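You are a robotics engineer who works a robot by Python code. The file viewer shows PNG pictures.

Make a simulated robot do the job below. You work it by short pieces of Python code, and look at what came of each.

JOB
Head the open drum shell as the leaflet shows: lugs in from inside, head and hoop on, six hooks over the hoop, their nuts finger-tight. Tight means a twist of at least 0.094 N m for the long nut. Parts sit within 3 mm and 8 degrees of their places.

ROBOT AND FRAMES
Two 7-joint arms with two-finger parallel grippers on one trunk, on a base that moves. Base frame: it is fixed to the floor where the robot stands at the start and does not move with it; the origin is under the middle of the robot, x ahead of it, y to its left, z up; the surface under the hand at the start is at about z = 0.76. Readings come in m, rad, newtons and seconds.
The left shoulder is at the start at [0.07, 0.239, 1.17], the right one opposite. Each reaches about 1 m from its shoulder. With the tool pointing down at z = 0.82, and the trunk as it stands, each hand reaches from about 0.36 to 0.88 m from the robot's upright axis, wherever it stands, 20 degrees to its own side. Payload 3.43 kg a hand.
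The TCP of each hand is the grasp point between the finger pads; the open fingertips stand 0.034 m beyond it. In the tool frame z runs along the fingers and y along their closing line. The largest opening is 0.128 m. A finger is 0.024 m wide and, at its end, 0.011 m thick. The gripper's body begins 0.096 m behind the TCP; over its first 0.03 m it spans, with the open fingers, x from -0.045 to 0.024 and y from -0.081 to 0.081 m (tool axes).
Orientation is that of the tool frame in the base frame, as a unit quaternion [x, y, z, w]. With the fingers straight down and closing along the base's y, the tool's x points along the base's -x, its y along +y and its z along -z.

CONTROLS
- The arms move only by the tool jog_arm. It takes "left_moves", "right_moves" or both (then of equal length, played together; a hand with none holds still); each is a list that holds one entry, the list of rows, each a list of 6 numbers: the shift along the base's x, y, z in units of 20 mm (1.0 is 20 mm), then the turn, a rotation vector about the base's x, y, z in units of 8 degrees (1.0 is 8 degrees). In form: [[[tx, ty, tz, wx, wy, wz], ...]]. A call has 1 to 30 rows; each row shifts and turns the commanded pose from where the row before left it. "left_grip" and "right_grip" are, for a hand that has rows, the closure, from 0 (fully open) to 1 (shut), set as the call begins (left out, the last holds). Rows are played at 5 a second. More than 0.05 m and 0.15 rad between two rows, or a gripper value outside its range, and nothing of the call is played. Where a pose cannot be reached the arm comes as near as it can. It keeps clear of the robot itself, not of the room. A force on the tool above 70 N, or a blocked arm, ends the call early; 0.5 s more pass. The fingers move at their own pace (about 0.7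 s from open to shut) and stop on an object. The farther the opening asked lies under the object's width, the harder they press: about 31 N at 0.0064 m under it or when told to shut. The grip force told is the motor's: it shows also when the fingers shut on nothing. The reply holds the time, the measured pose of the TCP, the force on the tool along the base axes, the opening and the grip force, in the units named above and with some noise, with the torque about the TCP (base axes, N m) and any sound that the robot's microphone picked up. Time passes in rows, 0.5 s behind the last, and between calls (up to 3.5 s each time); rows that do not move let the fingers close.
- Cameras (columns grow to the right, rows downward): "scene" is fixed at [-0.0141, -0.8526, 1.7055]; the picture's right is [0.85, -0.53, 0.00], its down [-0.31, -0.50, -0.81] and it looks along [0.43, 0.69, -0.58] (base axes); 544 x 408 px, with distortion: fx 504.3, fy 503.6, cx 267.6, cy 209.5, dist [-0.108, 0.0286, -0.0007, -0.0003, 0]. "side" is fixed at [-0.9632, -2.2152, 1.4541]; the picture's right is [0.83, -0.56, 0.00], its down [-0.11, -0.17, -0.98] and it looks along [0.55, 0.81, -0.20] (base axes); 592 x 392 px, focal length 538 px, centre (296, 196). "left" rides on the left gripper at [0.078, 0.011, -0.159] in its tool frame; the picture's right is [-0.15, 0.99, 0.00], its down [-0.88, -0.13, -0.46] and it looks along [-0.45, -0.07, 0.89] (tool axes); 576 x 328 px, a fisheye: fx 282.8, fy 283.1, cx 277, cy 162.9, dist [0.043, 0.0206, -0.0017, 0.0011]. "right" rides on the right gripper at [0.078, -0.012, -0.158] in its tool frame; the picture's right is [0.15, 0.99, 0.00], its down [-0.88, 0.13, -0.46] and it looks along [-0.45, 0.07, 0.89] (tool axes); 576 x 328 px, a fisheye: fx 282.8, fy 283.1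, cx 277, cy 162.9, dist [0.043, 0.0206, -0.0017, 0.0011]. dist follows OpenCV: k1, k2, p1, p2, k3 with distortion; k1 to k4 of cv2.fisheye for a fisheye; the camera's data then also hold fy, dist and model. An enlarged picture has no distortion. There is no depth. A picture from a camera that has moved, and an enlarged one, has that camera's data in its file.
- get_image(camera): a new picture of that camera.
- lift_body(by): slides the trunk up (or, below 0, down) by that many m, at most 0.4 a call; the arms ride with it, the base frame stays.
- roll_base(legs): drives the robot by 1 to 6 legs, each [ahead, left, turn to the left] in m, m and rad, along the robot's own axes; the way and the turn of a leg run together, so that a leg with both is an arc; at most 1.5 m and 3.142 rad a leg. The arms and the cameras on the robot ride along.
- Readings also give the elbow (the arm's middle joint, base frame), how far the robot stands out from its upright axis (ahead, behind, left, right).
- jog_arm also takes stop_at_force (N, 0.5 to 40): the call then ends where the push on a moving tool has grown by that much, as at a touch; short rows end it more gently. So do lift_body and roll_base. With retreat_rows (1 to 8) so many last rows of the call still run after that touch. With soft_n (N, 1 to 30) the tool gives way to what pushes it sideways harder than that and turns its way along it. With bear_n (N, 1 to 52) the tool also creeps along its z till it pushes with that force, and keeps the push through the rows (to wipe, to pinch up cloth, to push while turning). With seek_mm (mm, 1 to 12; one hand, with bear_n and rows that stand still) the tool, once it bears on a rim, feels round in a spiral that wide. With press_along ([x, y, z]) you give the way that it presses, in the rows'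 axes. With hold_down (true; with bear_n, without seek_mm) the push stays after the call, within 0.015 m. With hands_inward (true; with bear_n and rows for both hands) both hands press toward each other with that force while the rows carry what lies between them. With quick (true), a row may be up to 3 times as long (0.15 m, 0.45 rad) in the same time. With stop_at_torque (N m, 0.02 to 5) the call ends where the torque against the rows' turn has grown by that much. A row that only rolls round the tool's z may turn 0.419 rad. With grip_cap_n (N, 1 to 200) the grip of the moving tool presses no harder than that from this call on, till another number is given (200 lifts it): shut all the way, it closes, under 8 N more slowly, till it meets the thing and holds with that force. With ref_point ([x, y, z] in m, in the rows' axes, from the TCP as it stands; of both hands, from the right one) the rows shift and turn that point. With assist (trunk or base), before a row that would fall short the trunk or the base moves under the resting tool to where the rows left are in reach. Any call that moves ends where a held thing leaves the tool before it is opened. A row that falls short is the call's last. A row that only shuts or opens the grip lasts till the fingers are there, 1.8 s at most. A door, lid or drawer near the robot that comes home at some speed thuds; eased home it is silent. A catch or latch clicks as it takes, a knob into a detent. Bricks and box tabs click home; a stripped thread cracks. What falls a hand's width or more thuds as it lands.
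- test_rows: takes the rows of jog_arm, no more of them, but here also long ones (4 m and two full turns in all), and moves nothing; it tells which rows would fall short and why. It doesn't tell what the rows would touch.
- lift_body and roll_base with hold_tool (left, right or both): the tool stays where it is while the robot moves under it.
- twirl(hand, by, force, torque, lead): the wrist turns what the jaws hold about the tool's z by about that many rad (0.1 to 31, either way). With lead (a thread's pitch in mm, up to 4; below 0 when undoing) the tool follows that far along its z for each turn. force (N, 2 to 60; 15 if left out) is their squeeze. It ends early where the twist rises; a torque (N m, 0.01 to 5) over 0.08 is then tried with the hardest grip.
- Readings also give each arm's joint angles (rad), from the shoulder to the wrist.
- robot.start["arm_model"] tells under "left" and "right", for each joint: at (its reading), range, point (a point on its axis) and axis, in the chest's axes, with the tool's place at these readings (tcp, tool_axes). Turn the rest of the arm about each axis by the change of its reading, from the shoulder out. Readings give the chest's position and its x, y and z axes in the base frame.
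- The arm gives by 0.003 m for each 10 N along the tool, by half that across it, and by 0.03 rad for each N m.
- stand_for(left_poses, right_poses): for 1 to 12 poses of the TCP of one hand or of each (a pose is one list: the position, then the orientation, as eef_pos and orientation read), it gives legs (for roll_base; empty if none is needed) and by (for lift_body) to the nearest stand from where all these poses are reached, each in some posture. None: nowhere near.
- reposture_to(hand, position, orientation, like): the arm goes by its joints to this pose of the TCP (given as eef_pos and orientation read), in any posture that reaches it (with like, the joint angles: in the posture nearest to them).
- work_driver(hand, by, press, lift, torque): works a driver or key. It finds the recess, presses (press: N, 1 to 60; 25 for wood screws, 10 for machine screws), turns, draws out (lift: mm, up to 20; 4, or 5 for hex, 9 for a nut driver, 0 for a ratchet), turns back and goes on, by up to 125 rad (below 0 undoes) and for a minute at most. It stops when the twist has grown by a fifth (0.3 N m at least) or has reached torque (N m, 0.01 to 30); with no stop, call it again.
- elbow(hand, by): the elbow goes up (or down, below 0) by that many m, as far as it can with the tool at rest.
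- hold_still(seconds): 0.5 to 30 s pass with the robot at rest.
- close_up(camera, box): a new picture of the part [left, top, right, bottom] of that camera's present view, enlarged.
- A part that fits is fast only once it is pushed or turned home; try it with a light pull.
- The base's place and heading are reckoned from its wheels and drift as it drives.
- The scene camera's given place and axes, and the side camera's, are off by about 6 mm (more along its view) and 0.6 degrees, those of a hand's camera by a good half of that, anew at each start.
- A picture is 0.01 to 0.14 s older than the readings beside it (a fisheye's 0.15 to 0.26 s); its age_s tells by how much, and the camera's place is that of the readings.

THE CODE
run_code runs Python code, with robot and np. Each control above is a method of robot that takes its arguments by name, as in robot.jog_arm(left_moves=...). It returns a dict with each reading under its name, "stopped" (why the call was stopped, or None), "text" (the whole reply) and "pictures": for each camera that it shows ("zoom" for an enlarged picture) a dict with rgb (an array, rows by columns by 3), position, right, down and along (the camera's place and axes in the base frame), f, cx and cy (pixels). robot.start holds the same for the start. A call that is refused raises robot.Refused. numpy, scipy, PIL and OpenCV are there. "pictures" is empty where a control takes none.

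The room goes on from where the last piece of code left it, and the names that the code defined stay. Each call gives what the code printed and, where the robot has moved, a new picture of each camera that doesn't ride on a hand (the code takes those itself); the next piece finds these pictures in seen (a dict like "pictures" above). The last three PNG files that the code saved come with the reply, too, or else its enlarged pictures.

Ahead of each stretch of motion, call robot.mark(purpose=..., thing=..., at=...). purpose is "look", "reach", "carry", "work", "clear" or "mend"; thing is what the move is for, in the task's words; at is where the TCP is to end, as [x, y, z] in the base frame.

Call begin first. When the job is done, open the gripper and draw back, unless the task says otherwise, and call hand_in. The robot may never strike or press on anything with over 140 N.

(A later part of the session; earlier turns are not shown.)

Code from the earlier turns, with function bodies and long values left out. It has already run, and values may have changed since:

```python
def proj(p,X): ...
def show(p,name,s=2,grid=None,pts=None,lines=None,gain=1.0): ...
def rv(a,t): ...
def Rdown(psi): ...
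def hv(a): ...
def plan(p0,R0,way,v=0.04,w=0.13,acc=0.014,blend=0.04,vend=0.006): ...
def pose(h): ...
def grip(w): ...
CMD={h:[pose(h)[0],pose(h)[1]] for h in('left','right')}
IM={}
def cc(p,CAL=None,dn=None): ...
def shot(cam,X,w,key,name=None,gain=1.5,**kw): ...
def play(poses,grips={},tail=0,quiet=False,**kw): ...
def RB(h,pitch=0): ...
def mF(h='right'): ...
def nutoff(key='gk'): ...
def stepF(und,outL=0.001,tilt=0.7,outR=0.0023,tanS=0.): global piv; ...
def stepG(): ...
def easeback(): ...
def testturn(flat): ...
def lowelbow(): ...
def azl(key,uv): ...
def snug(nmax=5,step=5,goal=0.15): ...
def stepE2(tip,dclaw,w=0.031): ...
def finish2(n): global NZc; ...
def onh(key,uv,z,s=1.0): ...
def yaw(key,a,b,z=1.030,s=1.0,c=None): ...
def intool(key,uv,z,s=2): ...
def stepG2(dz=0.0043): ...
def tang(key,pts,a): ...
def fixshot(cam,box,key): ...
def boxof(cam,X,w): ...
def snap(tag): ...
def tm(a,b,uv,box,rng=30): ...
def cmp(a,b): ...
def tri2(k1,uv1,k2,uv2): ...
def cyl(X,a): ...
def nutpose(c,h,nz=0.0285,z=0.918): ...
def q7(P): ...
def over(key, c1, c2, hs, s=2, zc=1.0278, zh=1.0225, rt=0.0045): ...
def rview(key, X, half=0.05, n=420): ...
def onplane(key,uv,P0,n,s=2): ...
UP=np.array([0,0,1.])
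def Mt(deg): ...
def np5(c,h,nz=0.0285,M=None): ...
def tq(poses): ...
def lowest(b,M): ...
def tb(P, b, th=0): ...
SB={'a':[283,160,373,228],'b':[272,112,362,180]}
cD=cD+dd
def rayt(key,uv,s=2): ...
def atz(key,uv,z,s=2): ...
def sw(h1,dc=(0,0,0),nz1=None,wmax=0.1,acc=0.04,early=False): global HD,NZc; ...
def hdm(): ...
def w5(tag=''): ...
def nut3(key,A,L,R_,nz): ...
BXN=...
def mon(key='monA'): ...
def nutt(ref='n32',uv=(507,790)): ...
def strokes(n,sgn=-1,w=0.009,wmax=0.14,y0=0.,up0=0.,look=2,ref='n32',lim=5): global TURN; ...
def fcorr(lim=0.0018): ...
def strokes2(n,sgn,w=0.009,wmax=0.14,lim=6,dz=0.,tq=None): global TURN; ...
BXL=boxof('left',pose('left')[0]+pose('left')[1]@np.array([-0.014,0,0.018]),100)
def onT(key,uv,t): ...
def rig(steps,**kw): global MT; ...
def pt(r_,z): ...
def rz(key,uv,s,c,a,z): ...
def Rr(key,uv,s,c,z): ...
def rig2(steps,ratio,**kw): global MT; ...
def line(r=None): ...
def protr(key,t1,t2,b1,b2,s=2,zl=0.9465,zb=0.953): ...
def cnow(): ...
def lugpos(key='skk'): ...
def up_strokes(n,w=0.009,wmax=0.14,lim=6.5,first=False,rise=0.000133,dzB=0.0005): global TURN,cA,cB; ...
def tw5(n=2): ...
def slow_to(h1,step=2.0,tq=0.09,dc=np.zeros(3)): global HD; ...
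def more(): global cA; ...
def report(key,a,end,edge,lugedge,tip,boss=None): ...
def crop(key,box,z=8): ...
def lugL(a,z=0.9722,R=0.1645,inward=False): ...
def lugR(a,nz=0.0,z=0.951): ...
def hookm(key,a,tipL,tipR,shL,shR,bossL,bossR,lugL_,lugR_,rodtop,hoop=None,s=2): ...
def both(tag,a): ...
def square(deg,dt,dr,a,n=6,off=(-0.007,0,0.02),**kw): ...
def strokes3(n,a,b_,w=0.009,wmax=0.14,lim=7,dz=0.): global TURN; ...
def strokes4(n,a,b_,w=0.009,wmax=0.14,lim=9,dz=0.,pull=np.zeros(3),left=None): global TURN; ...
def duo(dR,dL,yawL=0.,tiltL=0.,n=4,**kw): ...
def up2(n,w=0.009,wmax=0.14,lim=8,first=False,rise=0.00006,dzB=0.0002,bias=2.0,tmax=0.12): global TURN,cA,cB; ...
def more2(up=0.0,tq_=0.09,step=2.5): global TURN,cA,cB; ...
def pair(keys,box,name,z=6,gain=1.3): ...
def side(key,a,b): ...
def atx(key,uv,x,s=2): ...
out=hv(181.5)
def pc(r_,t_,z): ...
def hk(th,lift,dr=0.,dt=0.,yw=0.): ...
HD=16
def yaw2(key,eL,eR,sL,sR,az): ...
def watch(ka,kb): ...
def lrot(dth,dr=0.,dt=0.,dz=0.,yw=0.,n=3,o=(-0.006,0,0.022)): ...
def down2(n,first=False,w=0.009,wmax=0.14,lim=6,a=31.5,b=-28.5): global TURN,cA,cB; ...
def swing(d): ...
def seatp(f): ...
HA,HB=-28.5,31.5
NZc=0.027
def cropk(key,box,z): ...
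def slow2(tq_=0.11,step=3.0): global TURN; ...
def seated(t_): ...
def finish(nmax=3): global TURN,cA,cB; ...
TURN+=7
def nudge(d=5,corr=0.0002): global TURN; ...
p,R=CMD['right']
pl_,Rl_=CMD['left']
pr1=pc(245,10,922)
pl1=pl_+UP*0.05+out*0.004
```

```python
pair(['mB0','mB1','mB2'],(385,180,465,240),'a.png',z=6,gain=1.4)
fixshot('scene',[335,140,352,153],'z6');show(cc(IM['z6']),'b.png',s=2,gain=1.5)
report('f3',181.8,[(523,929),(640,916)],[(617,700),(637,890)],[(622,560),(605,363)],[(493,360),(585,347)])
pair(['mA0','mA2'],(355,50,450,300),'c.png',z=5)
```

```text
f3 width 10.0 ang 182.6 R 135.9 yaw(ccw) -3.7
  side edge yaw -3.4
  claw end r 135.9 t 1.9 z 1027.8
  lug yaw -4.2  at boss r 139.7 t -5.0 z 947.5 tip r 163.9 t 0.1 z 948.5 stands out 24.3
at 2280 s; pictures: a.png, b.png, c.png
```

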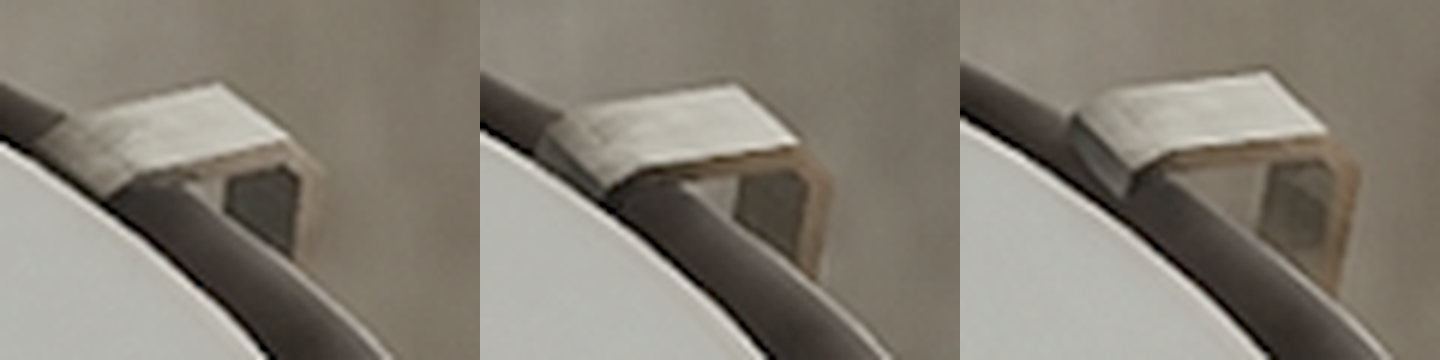

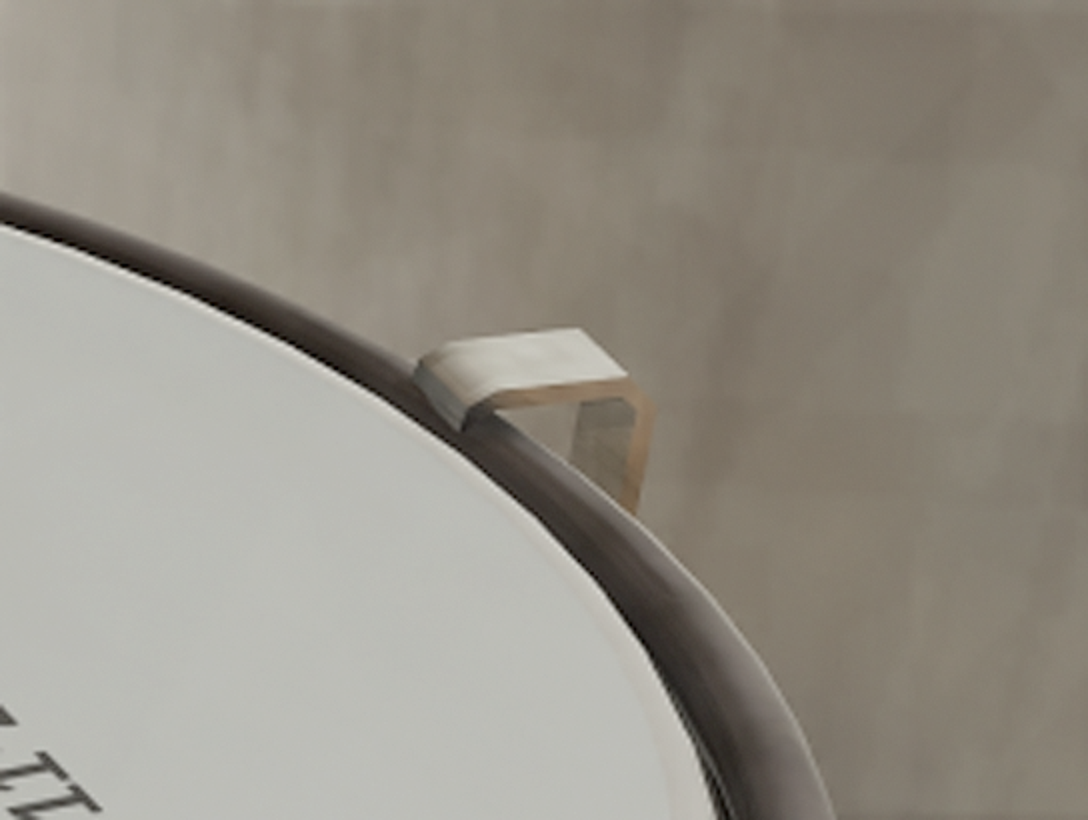

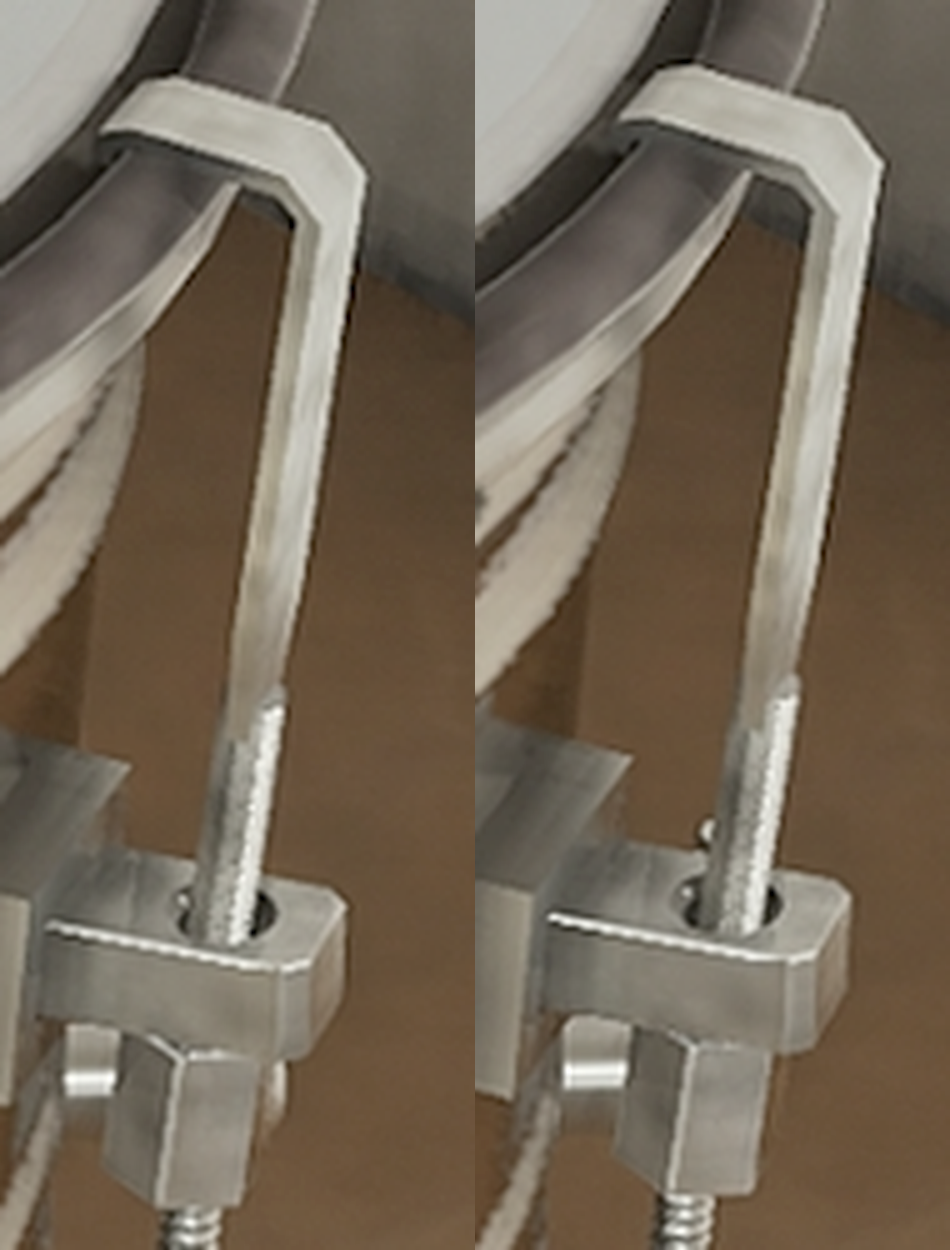

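```python
cD0=cD.copy();cD=cD+np.array([0.0019,-0.0012,0])[:len(cD)]
print(cD,'h5 side',side('mA2',(355+(552-475)/5,50+918/5),(355+(790-475)/5,50+965/5)),side('mA0',(355+48/5,50+928/5),(355+280/5,50+970/5)))
def P6(r_,t_,z,tilt,yw=0,a=1.5):
    return (np.r_[(cD+hv(a)*r_*1e-3+hv(a+90)*t_*1e-3)[:2],z*1e-3],rv(UP,np.radians(yw))@rv(hv(a+90),np.radians(tilt))@Rdown(a-180))
pl_,Rl_=CMD['left']
base=[lugL(150,z=1.09,R=0.16),lugL(121.5,z=1.088,R=0.168),lugL(90,z=1.088,R=0.16),lugL(61.5,z=1.086,R=0.168)]
for tilt in(-10,-15,-20,-25):
    g=P6(158,-3,1046,tilt,-12);pre=(g[0]-g[1][:,2]*0.045,g[1]);mid=P6(135,0,1090,tilt/2,0,a=30)
    print(tilt,tq({'left':base+[mid,pre,g,P6(154,0,1045,tilt,3)]})[:200])
for z,pit in((0.989,0),(0.989,-10),(0.989,-15)):
    print(z,pit,tq({'right':[(pc(215,3,(z-0.03)*1e3),RB(4,pit)),(pc(178,0,z*1e3-6),RB(1.5,pit)),(pc(158,0,z*1e3-5),RB(1.5,pit))]})[:200])
```

```text
[0.6812 0.1202 0.    ] h5 side 21.538176352168804 20.86182646842685
-10 left hand would fall short: row 6, 7, 8 (row 6: the arm is stretched; short by 0.031 m and 0.279 rad; no clear posture reaches the last pose from here; it does with the base 0.1 m ahead and 0.0 to the
-15 every row is in reach
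-20 every row is in reach
-25 every row is in reach
0.989 0 every row is in reach
0.989 -10 every row is in reach
0.989 -15 every row is in reach
at 2280 s; pictures: scene, side
```

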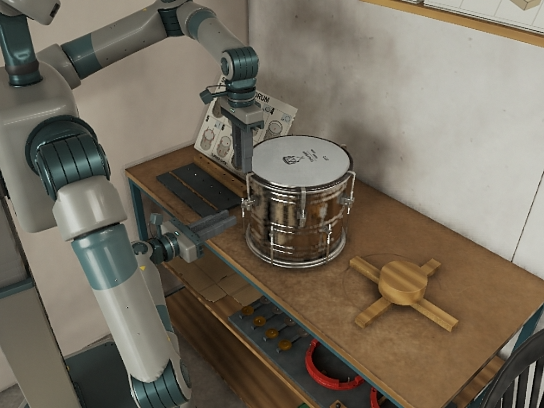

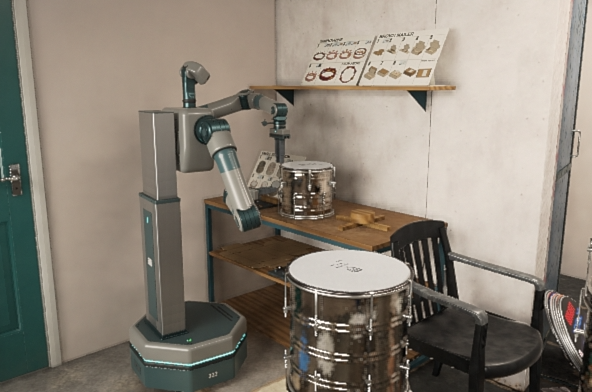

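```python
pl_,Rl_=CMD['left'];pr_,Rr_=CMD['right']
g2=lugL(121.5,z=1.088,R=0.168)
PL=plan(pl_,Rl_,[lugL(151,z=1.09,R=0.158)+(0.08,),g2],v=0.03,w=0.12)
PR=plan(pr_,Rr_,[(pc(215,2,965),RB(4,-5),0.03),(pc(179,0,986),RB(1.7,-6))],v=0.012,w=0.05)
robot.mark(purpose='mend',thing='hook 6, by way of hooks 2 and 1',at=list(map(float,P6(158,-3,1046,-20)[0])))
r=play({'left':PL,'right':PR},{'right':grip(0.05),'left':grip(0.034)},tail=1)
shot('left',np.r_[(cD+hv(121.5)*0.155)[:2],1.0],110,'f2','a.png')
pl_,Rl_=CMD['left'];g1=lugL(61.5,z=1.086,R=0.168)
r=play({'left':plan(pl_,Rl_,[lugL(91,z=1.088,R=0.158)+(0.08,),g1],v=0.03,w=0.12)},tail=1)
shot('left',np.r_[(cD+hv(61.5)*0.155)[:2],1.0],110,'f1','b.png')
shot('left',np.r_[(cD+hv(1.5)*0.155)[:2],0.99],90,'f6s','c.png')
```

```text
l t 2283.6 p [0.5936 0.2644 1.0865] psi -57.9 F [0.2, 0.3, -0.1] T [0.03, 0.01, -0.02] w 0.0342 0.0 err [ 0.2  1.  -1.5] [-0.3  0.3  0.6] rows 12
r t 2283.6 p [0.502  0.1161 0.985 ] psi 0.2 F [0.3, -0.3, 1.1] T [-0.02, 0.0, -0.02] w 0.0497 0.1 err [-0.3  0.6 -1. ] [-0.2 -0.   0.2] rows 12
  >> stops so far: 1
l t 2286.3 p [0.7611 0.2688 1.0844] psi -118.0 F [0.1, -0.7, 0.2] T [0.0, 0.01, 0.0] w 0.0342 0.1 err [-0.3  1.  -1.6] [-0.   0.5  0.5] rows 12
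  >> stops so far: 1
at 2286 s; pictures: scene, side, a.png, b.png, c.png
```

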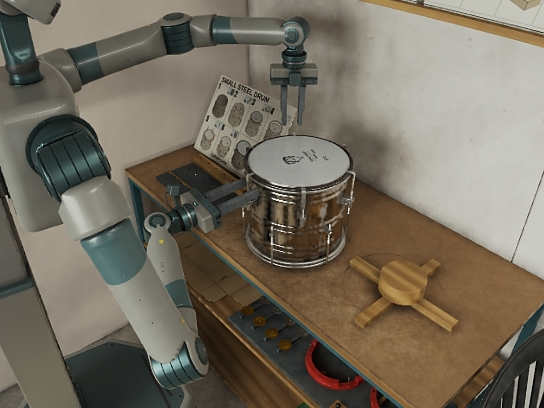

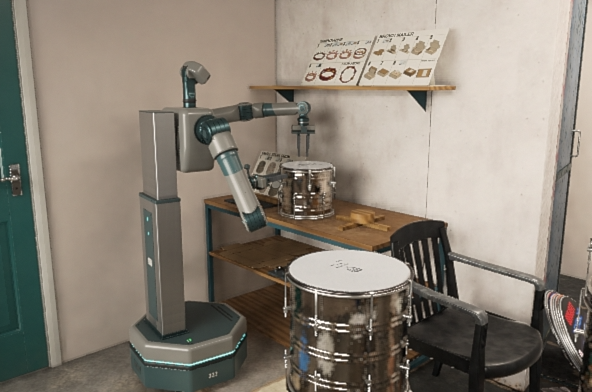

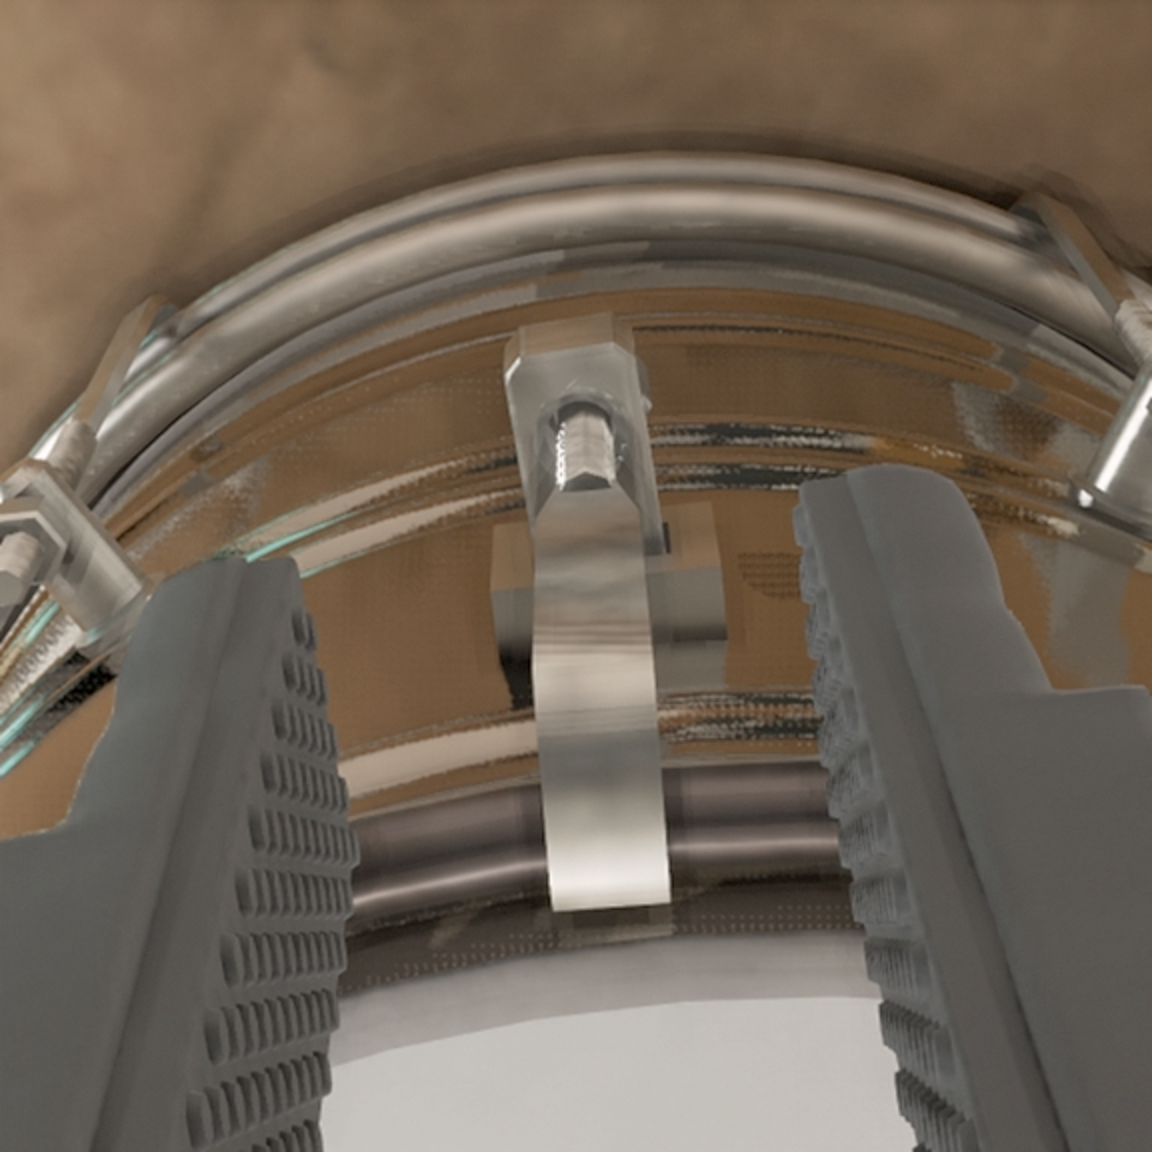

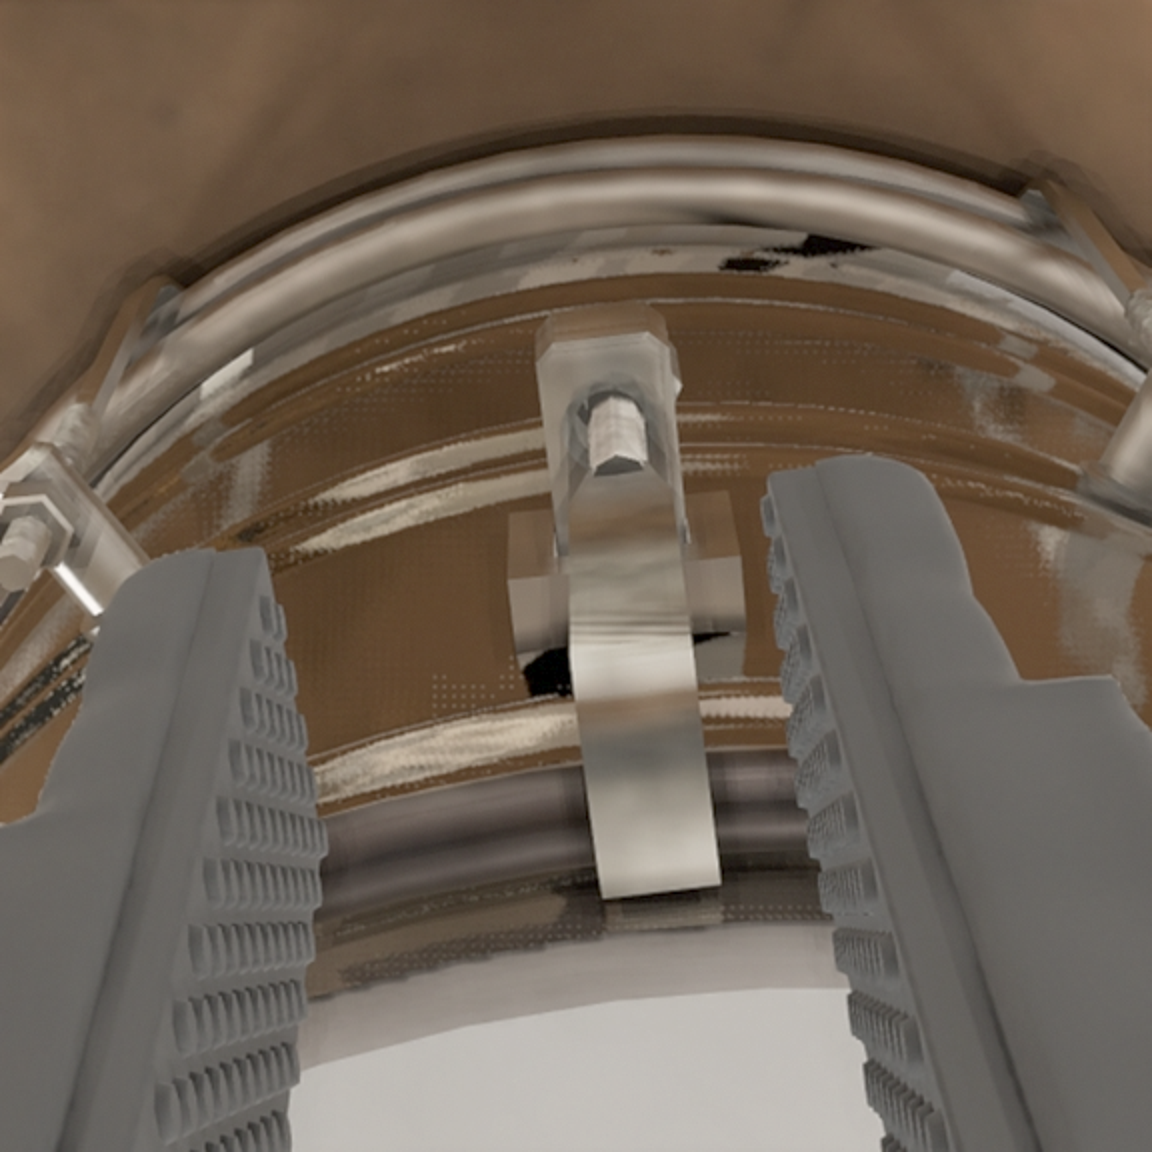

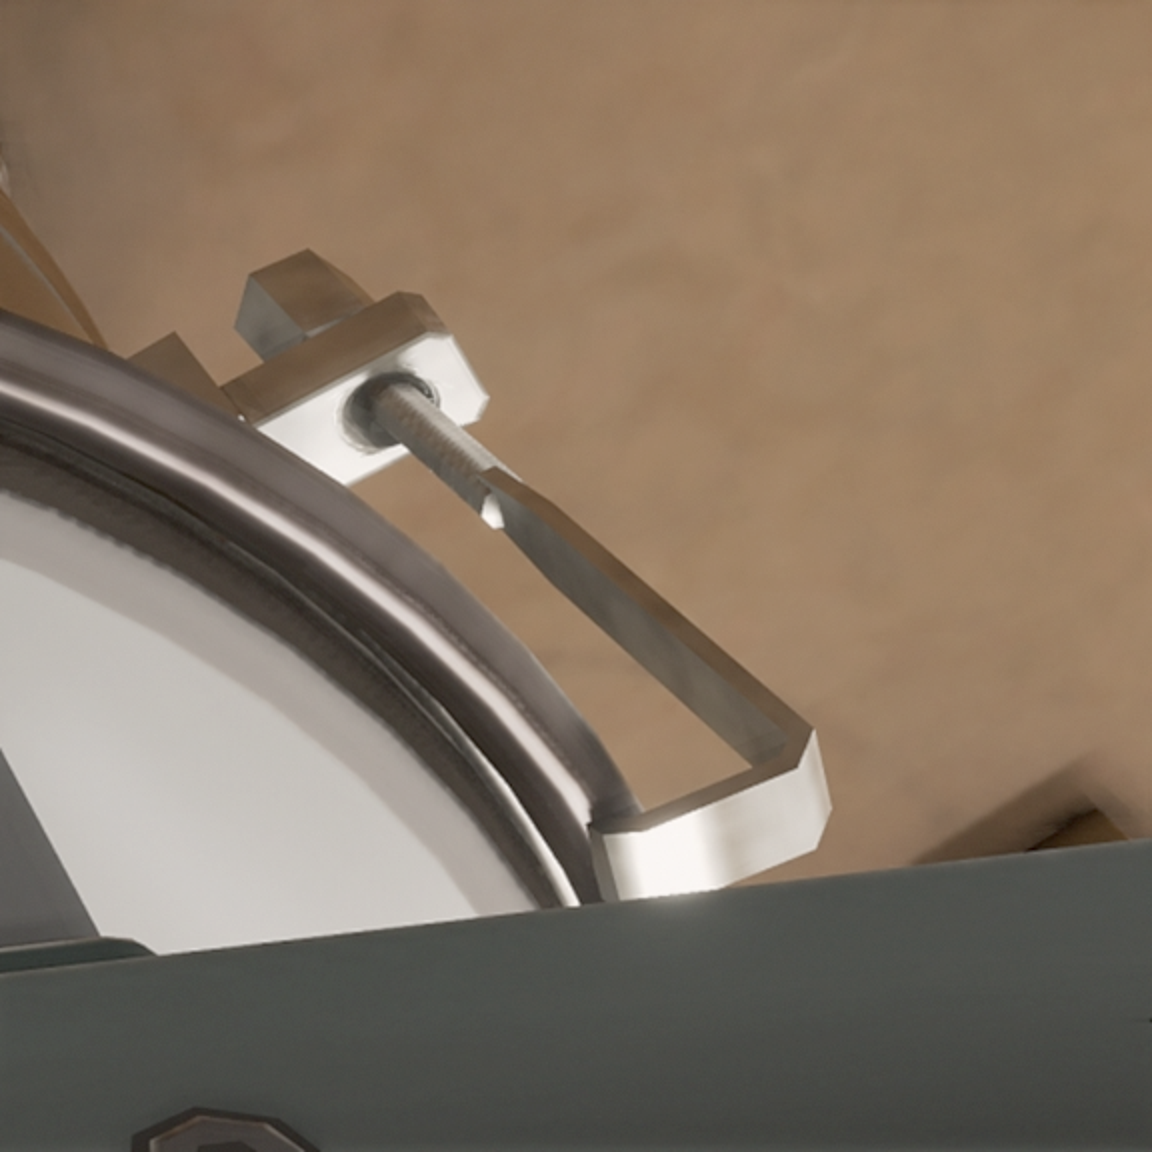

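```python
report('f2',121.5,[(553,911),(670,903)],[(654,690),(668,880)],[(662,553),(634,358)],[(522,357),(613,345)])
report('f1',61.5,[(604,899),(721,885)],[(695,660),(718,860)],[(690,545),(671,347)],[(556,346),(650,335)])
for key,a,bl,br in(('f2',121.5,(491,591),(719,565)),('f1',61.5,(508,580),(739,557))): print(key,'boss',cyl(onh(key,bl,0.953,2),a),cyl(onh(key,br,0.953,2),a))
a6=1.5
for n_,a,b in[('shoulder top CCW',(797,768),(582,329)),('shoulder top CW',(817,849),(626,376)),('lip top CCW',(608,834),(424,360))]:
    X,e=tri2('f6s',a,'z6',b);print(n_,cyl(X,a6),'%.1f'%(e*1e3))
for n_,uv,z in[('lug tip a',(451,334),0.9485),('lug tip b',(489,398),0.9485),('lug side out',(420,336),0.9485),('lug side in',(257,427),0.9475),('lug bottom at boss',(223,385),0.9385),('lug bottom chamfer',(398,293),0.9392),('boss bottom corner',(176,333),0.931),('hole',(391,412),0.948),('sh top CCW',(797,768),1.031),('claw CCW in',(650,829),1.032),('lip CCW',(592,824),1.028)]:
    print(n_,cyl(onh('f6s',uv,z,2),a6))
```

```text
f2 width 10.0 ang 121.2 R 136.2 yaw(ccw) -3.1
  side edge yaw -2.9
  claw end r 136.2 t -0.7 z 1027.8
  lug yaw 1.0  at boss r 138.8 t -8.2 z 947.5 tip r 162.7 t -0.9 z 948.5 stands out 23.9
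f1 width 9.8 ang 59.4 R 138.5 yaw(ccw) 1.9
  side edge yaw -0.1
  claw end r 138.4 t -5.1 z 1027.8
  lug yaw -1.0  at boss r 139.8 t -11.8 z 947.5 tip r 163.7 t -5.3 z 948.5 stands out 23.9
f2 boss r 139.0 t 10.6 z 953.0 r 138.5 t -14.1 z 953.0
f1 boss r 140.5 t 8.0 z 953.0 r 139.7 t -16.8 z 953.0
shoulder top CCW r 162.5 t -5.7 z 1027.4 2.4
shoulder top CW r 160.1 t -15.3 z 1027.4 1.8
lip top CCW r 145.9 t -2.1 z 1027.5 2.2
lug tip a r 165.9 t -2.0 z 948.5
lug tip b r 165.8 t -12.3 z 948.5
lug side out r 163.1 t -0.1 z 948.5
lug side in r 143.1 t -0.1 z 947.5
lug bottom at boss r 142.9 t 1.1 z 938.5
lug bottom chamfer r 164.6 t 0.0 z 939.2
boss bottom corner r 142.1 t 5.9 z 931.0
hole r 156.2 t -7.4 z 948.0
sh top CCW r 160.9 t -1.2 z 1031.0
claw CCW in r 147.8 t 1.5 z 1032.0
lip CCW r 144.3 t 1.3 z 1028.0
at 2286 s; pictures: none, as the robot has not moved
```

```python
pl_,Rl_=CMD['left']
g=P6(158,-6,1046,-20,-11);pre=(g[0]-g[1][:,2]*0.035,g[1]);mid=P6(143,0,1088,-11,-4,a=30)
PL=plan(pl_,Rl_,[mid+(0.08,),pre],v=0.03,w=0.12)
t=tq({'left':PL+[g]});print(t)
if t.startswith('every'):
    r=play({'left':PL},{'left':grip(0.026)},tail=2)
    fixshot('left',BXL,'p6a');show(cc(IM['p6a']),'a.png',s=2,gain=1.6)
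    fixshot('scene',[328,128,360,160],'z6a');show(cc(IM['z6a']),'b.png',s=2,gain=1.5)
    shot('right',pc(140,0,990),150,'bk','c.png')
    print(r['left_joint angles'],r['left_elbow'])
```

```text
every row is in reach
l t 2290.6 p [0.8273 0.1206 1.0774] psi 171.0 F [0.07, -0.02, -0.07] T [-0.01, -0.02, -0.01] w 0.026 0.0 err [-0.2  0.3 -1.5] [ 0.4 -0.   0.6] rows 15
  >> stops so far: 1
[1.7, -0.148, -1.688, 0.75, 1.511, -1.318, -2.377] [0.5052, 0.3735, 1.2967]
at 2291 s; pictures: scene, side, a.png, b.png, c.png
```

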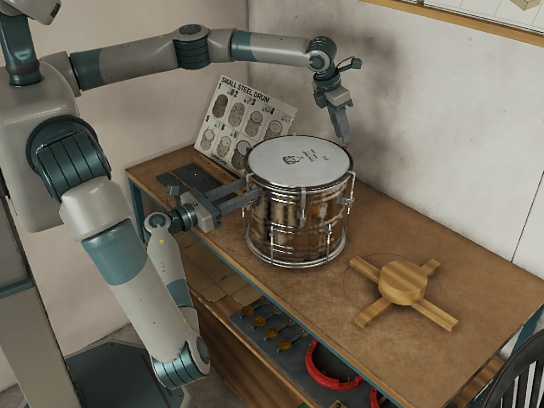

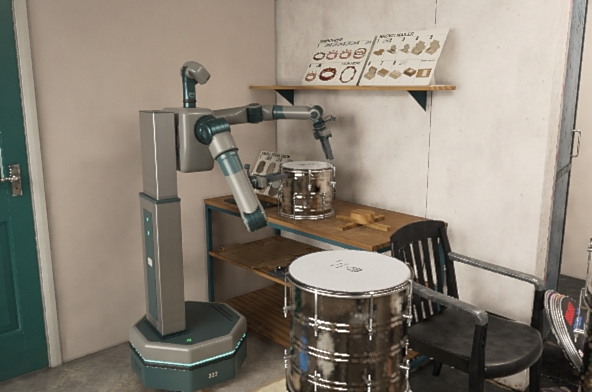

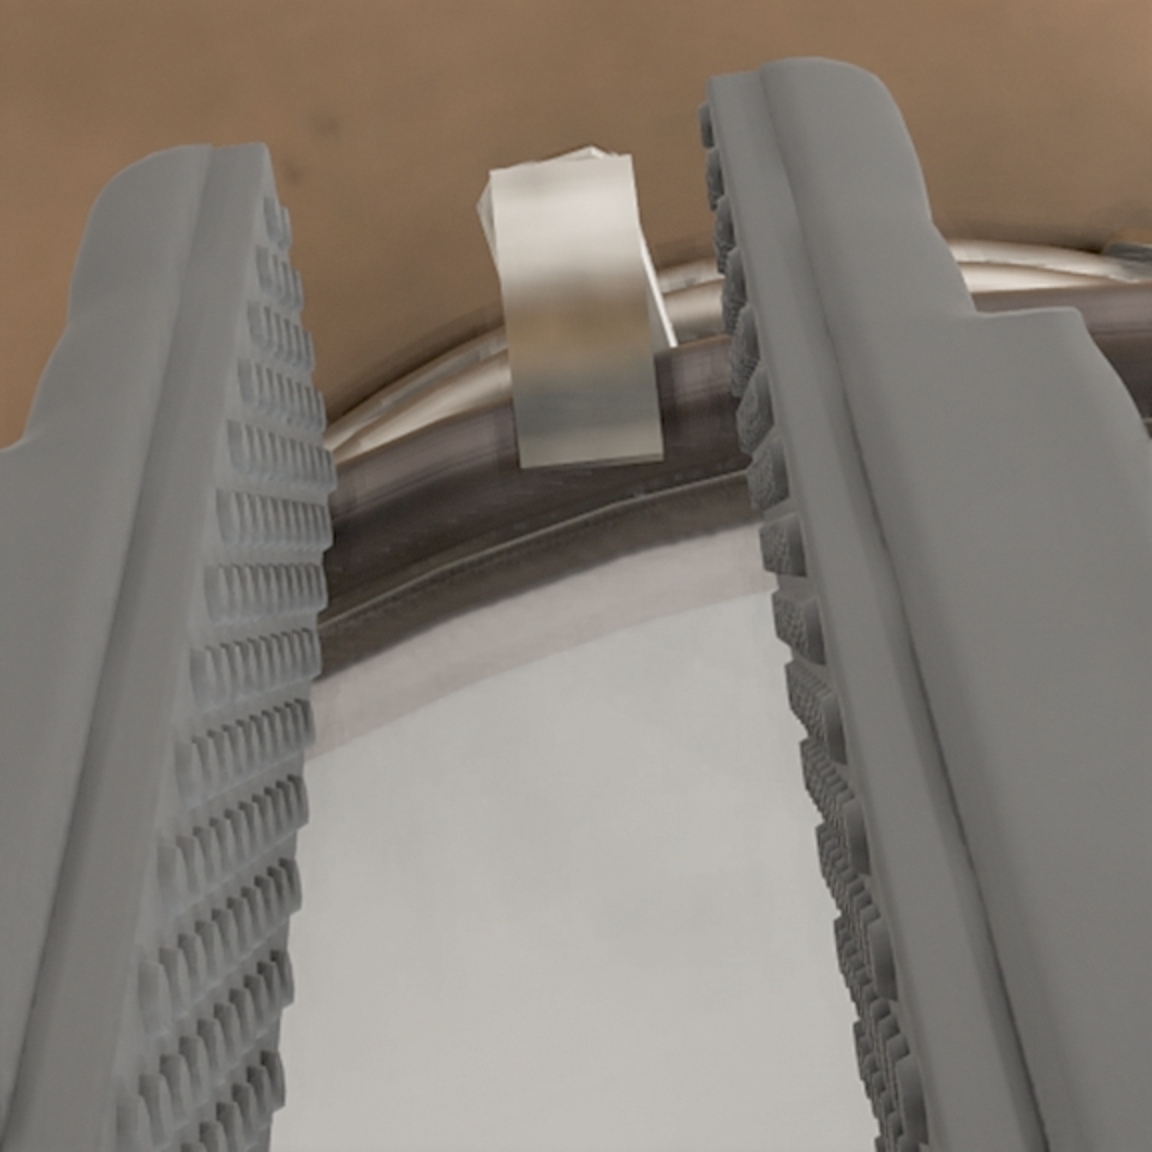

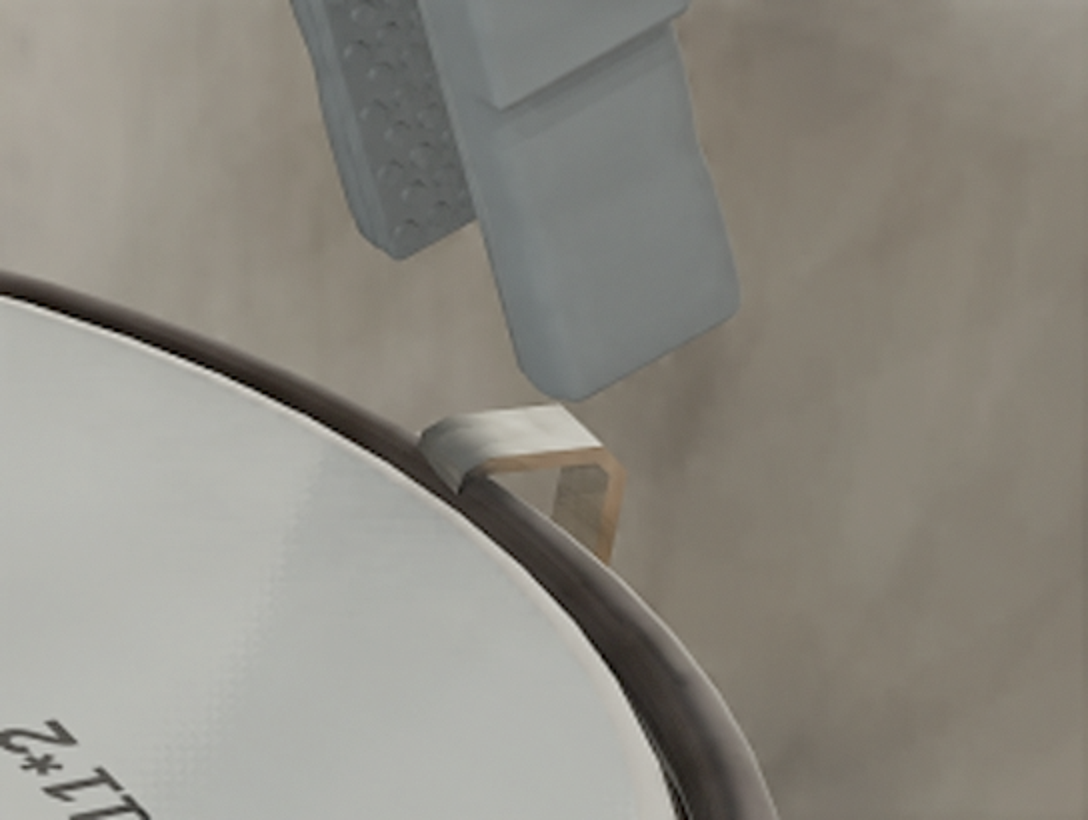

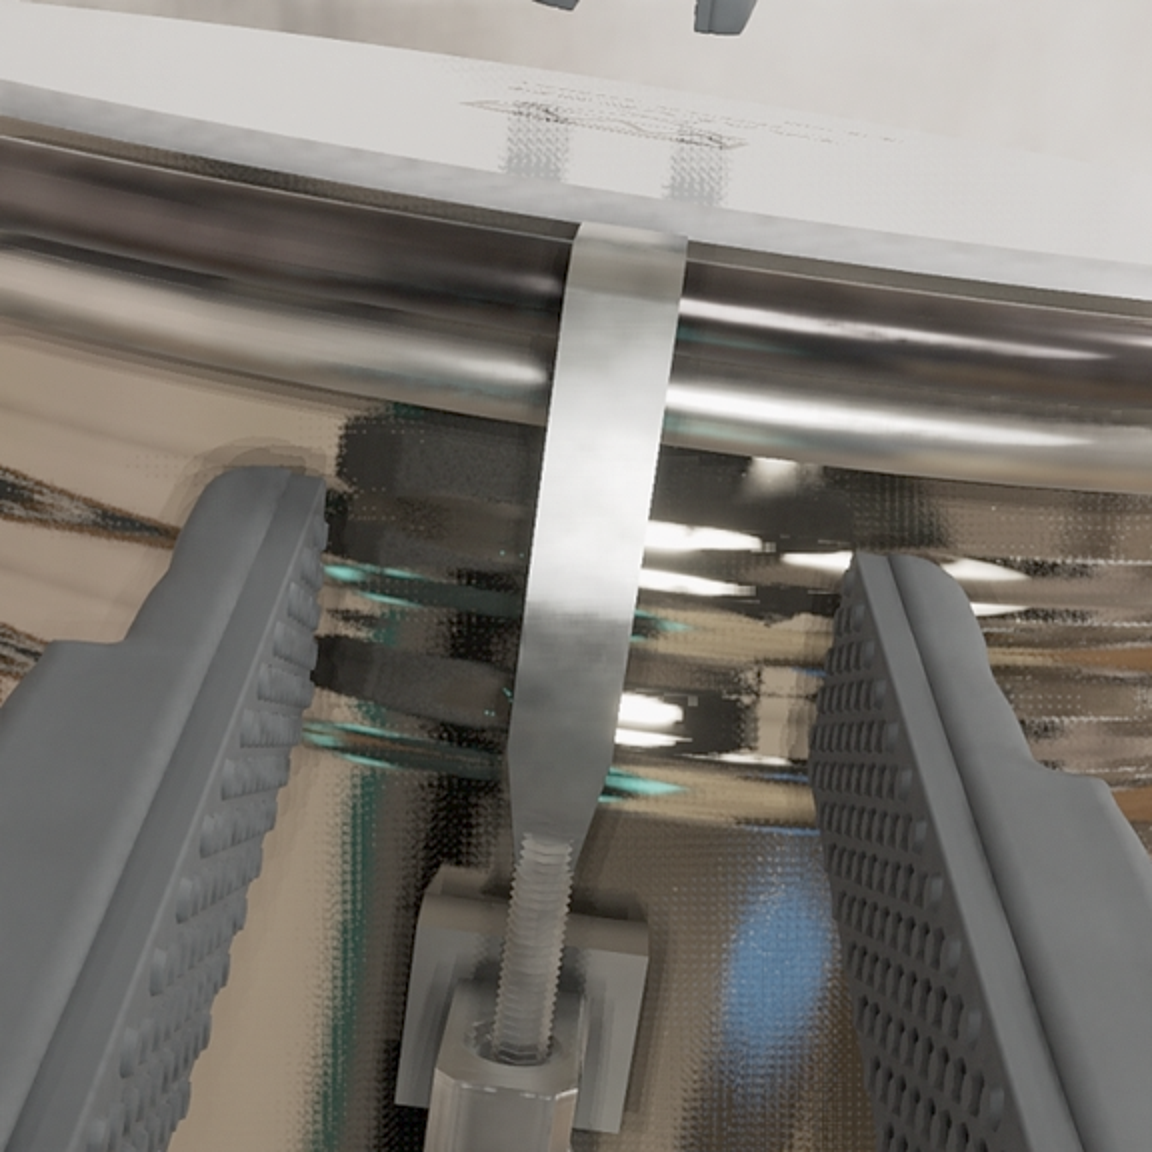

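```python
k=IM['p6a'];T=lambda X:(k['R'].T@(X-k['tcp'])*1e3).round(1)
print('tcp',cyl(k['tcp'],a6),'cmd',cyl(CMD['left'][0],a6))
for n_,a,b in[('sh low CCW',(490,170),(814,730)),('sh low CW',(631,154),(832,806)),('lip CCW',(521,468),(606,836))]:
    X,e=tri2('p6a',a,'f6s',b);print(n_,cyl(X,a6),T(X),'%.1f'%(e*1e3))
# scene, corrected by the fingertip
tipW=k['tcp']+k['R']@np.array([-0.012,-0.013,0.034]);uv=(proj(cc(IM['z6a']),tipW)[0]+.5)*2-.5;print('tip predicted',uv);du=uv-np.array([398,260])
for n_,a,b in[('sh low CW',(631,154),(625,468)),('lip CW',(663,461),(468,471)),('lip CCW',(521,468),(421,435))]:
    X,e=tri2('p6a',a,'z6a',tuple(np.array(b)+du));print('scene',n_,cyl(X,a6),T(X),'%.1f'%(e*1e3))
for uv in[(400,437),(450,418),(510,398),(660,350),(720,338)]:
    X=onh('p6a',uv,1.020,2);print('hoop outer',cyl(X,a6),T(X))
for uv in[(400,590),(600,510),(740,472)]:
    X=onh('p6a',uv,1.020,2);print('hoop inner',cyl(X,a6),T(X))
for uv in[(400,640),(600,565),(740,527)]:
    X=onh('p6a',uv,1.022,2);print('head edge',cyl(X,a6),T(X))
for uv in[(590,147),(478,205),(675,343),(642,225)]:
    X=onh('p6a',uv,0.9485,2);print('lug',cyl(X,a6))
```

```text
tcp r 147.5 t -3.2 z 1077.0 cmd r 146.2 t -3.7 z 1078.9
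sh low CCW r 165.7 t -5.2 z 1023.8 [-0.9 -1.  56.3] 1.7
sh low CW r 163.7 t -14.9 z 1023.2 [-1.3  8.9 56.7] 1.5
lip CCW r 145.4 t -0.8 z 1027.8 [-19.   -1.6  45.5] 1.4
tip predicted [387.2598 276.4005]
scene sh low CW r 164.4 t -14.8 z 1021.6 [-1.2  8.7 58.5] 0.1
scene lip CW r 143.7 t -10.7 z 1025.7 [-19.6   8.4  47.5] 1.2
scene lip CCW r 146.0 t -0.7 z 1025.0 [-19.5  -1.9  48.4] 0.3
hoop outer r 150.4 t 7.4 z 1020.0 [-18.5 -10.6  54.1]
hoop outer r 150.6 t 3.5 z 1020.0 [-17.6  -6.8  54.3]
hoop outer r 150.6 t -1.1 z 1020.0 [-16.8  -2.3  54.6]
hoop outer r 150.5 t -12.4 z 1020.0 [-15.    8.9  55.2]
hoop outer r 150.0 t -16.8 z 1020.0 [-14.7  13.3  55.2]
hoop inner r 139.8 t 11.0 z 1020.0 [-28.9 -12.2  50.3]
hoop inner r 140.9 t -4.7 z 1020.0 [-25.2   3.1  51.5]
hoop inner r 140.3 t -15.2 z 1020.0 [-23.9  13.5  51.9]
head edge r 136.6 t 11.9 z 1022.0 [-31.4 -12.5  47.3]
head edge r 137.3 t -3.6 z 1022.0 [-28.1   2.6  48.4]
head edge r 136.8 t -14.0 z 1022.0 [-26.7  12.9  48.8]
lug r 167.0 t -11.3 z 948.5
lug r 165.2 t 0.4 z 948.5
lug r 147.1 t -13.1 z 948.5
lug r 158.6 t -13.6 z 948.5
at 2291 s; pictures: none, as the robot has not moved
```

```python
pl_,Rl_=CMD['left'];pr_,Rr_=CMD['right']
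cl=pl_+Rl_@np.array([-0.010,0.0036,0.052])   # middle of the claw
Rn=rv(UP,np.radians(-1.8))@Rl_
pn=cl-Rn@np.array([-0.011,0,0.010])
p1=pn-Rn[:,2]*0.028
PL=plan(pl_,Rl_,[(p1,Rn,0.006),(pn,Rn)],v=0.009)
PR=plan(pr_,Rr_,[(pr_+Rr_[:,2]*0.008,Rr_)],v=0.002)
robot.mark(purpose='mend',thing='hook 6',at=list(map(float,pn)))
r=play({'left':PL,'right':PR},{'left':grip(0.021)},tail=2,stop_at_force=4)
fixshot('left',BXL,'p6b');show(cc(IM['p6b']),'a.png',s=2,gain=1.6)
fixshot('scene',[328,128,360,160],'z6b');show(cc(IM['z6b']),'b.png',s=2,gain=1.5)
fixshot('scene',[232,168,276,208],'bk2');show(cc(IM['bk2']),'c.png',s=2,gain=1.4)
```

```text
l t 2292.8 p [0.8407 0.1136 1.0384] psi 169.1 F [-0.19, -0.03, -0.05] T [0.02, -0.04, 0.0] w 0.0212 0.1 err [-1.3 -0.4 -1.4] [ 0.5 -0.2  0.5] rows 7
r t 2292.8 p [0.5098 0.1156 0.9862] psi 0.9 F [0.27, -0.16, 0.07] T [0.0, -0.01, -0.02] w 0.0497 0.0 err [-0.4 -0.1 -0.6] [-0.1 -0.2  0.1] rows 7
  >> stops so far: 1
at 2293 s; pictures: scene, side, a.png, b.png, c.png
```

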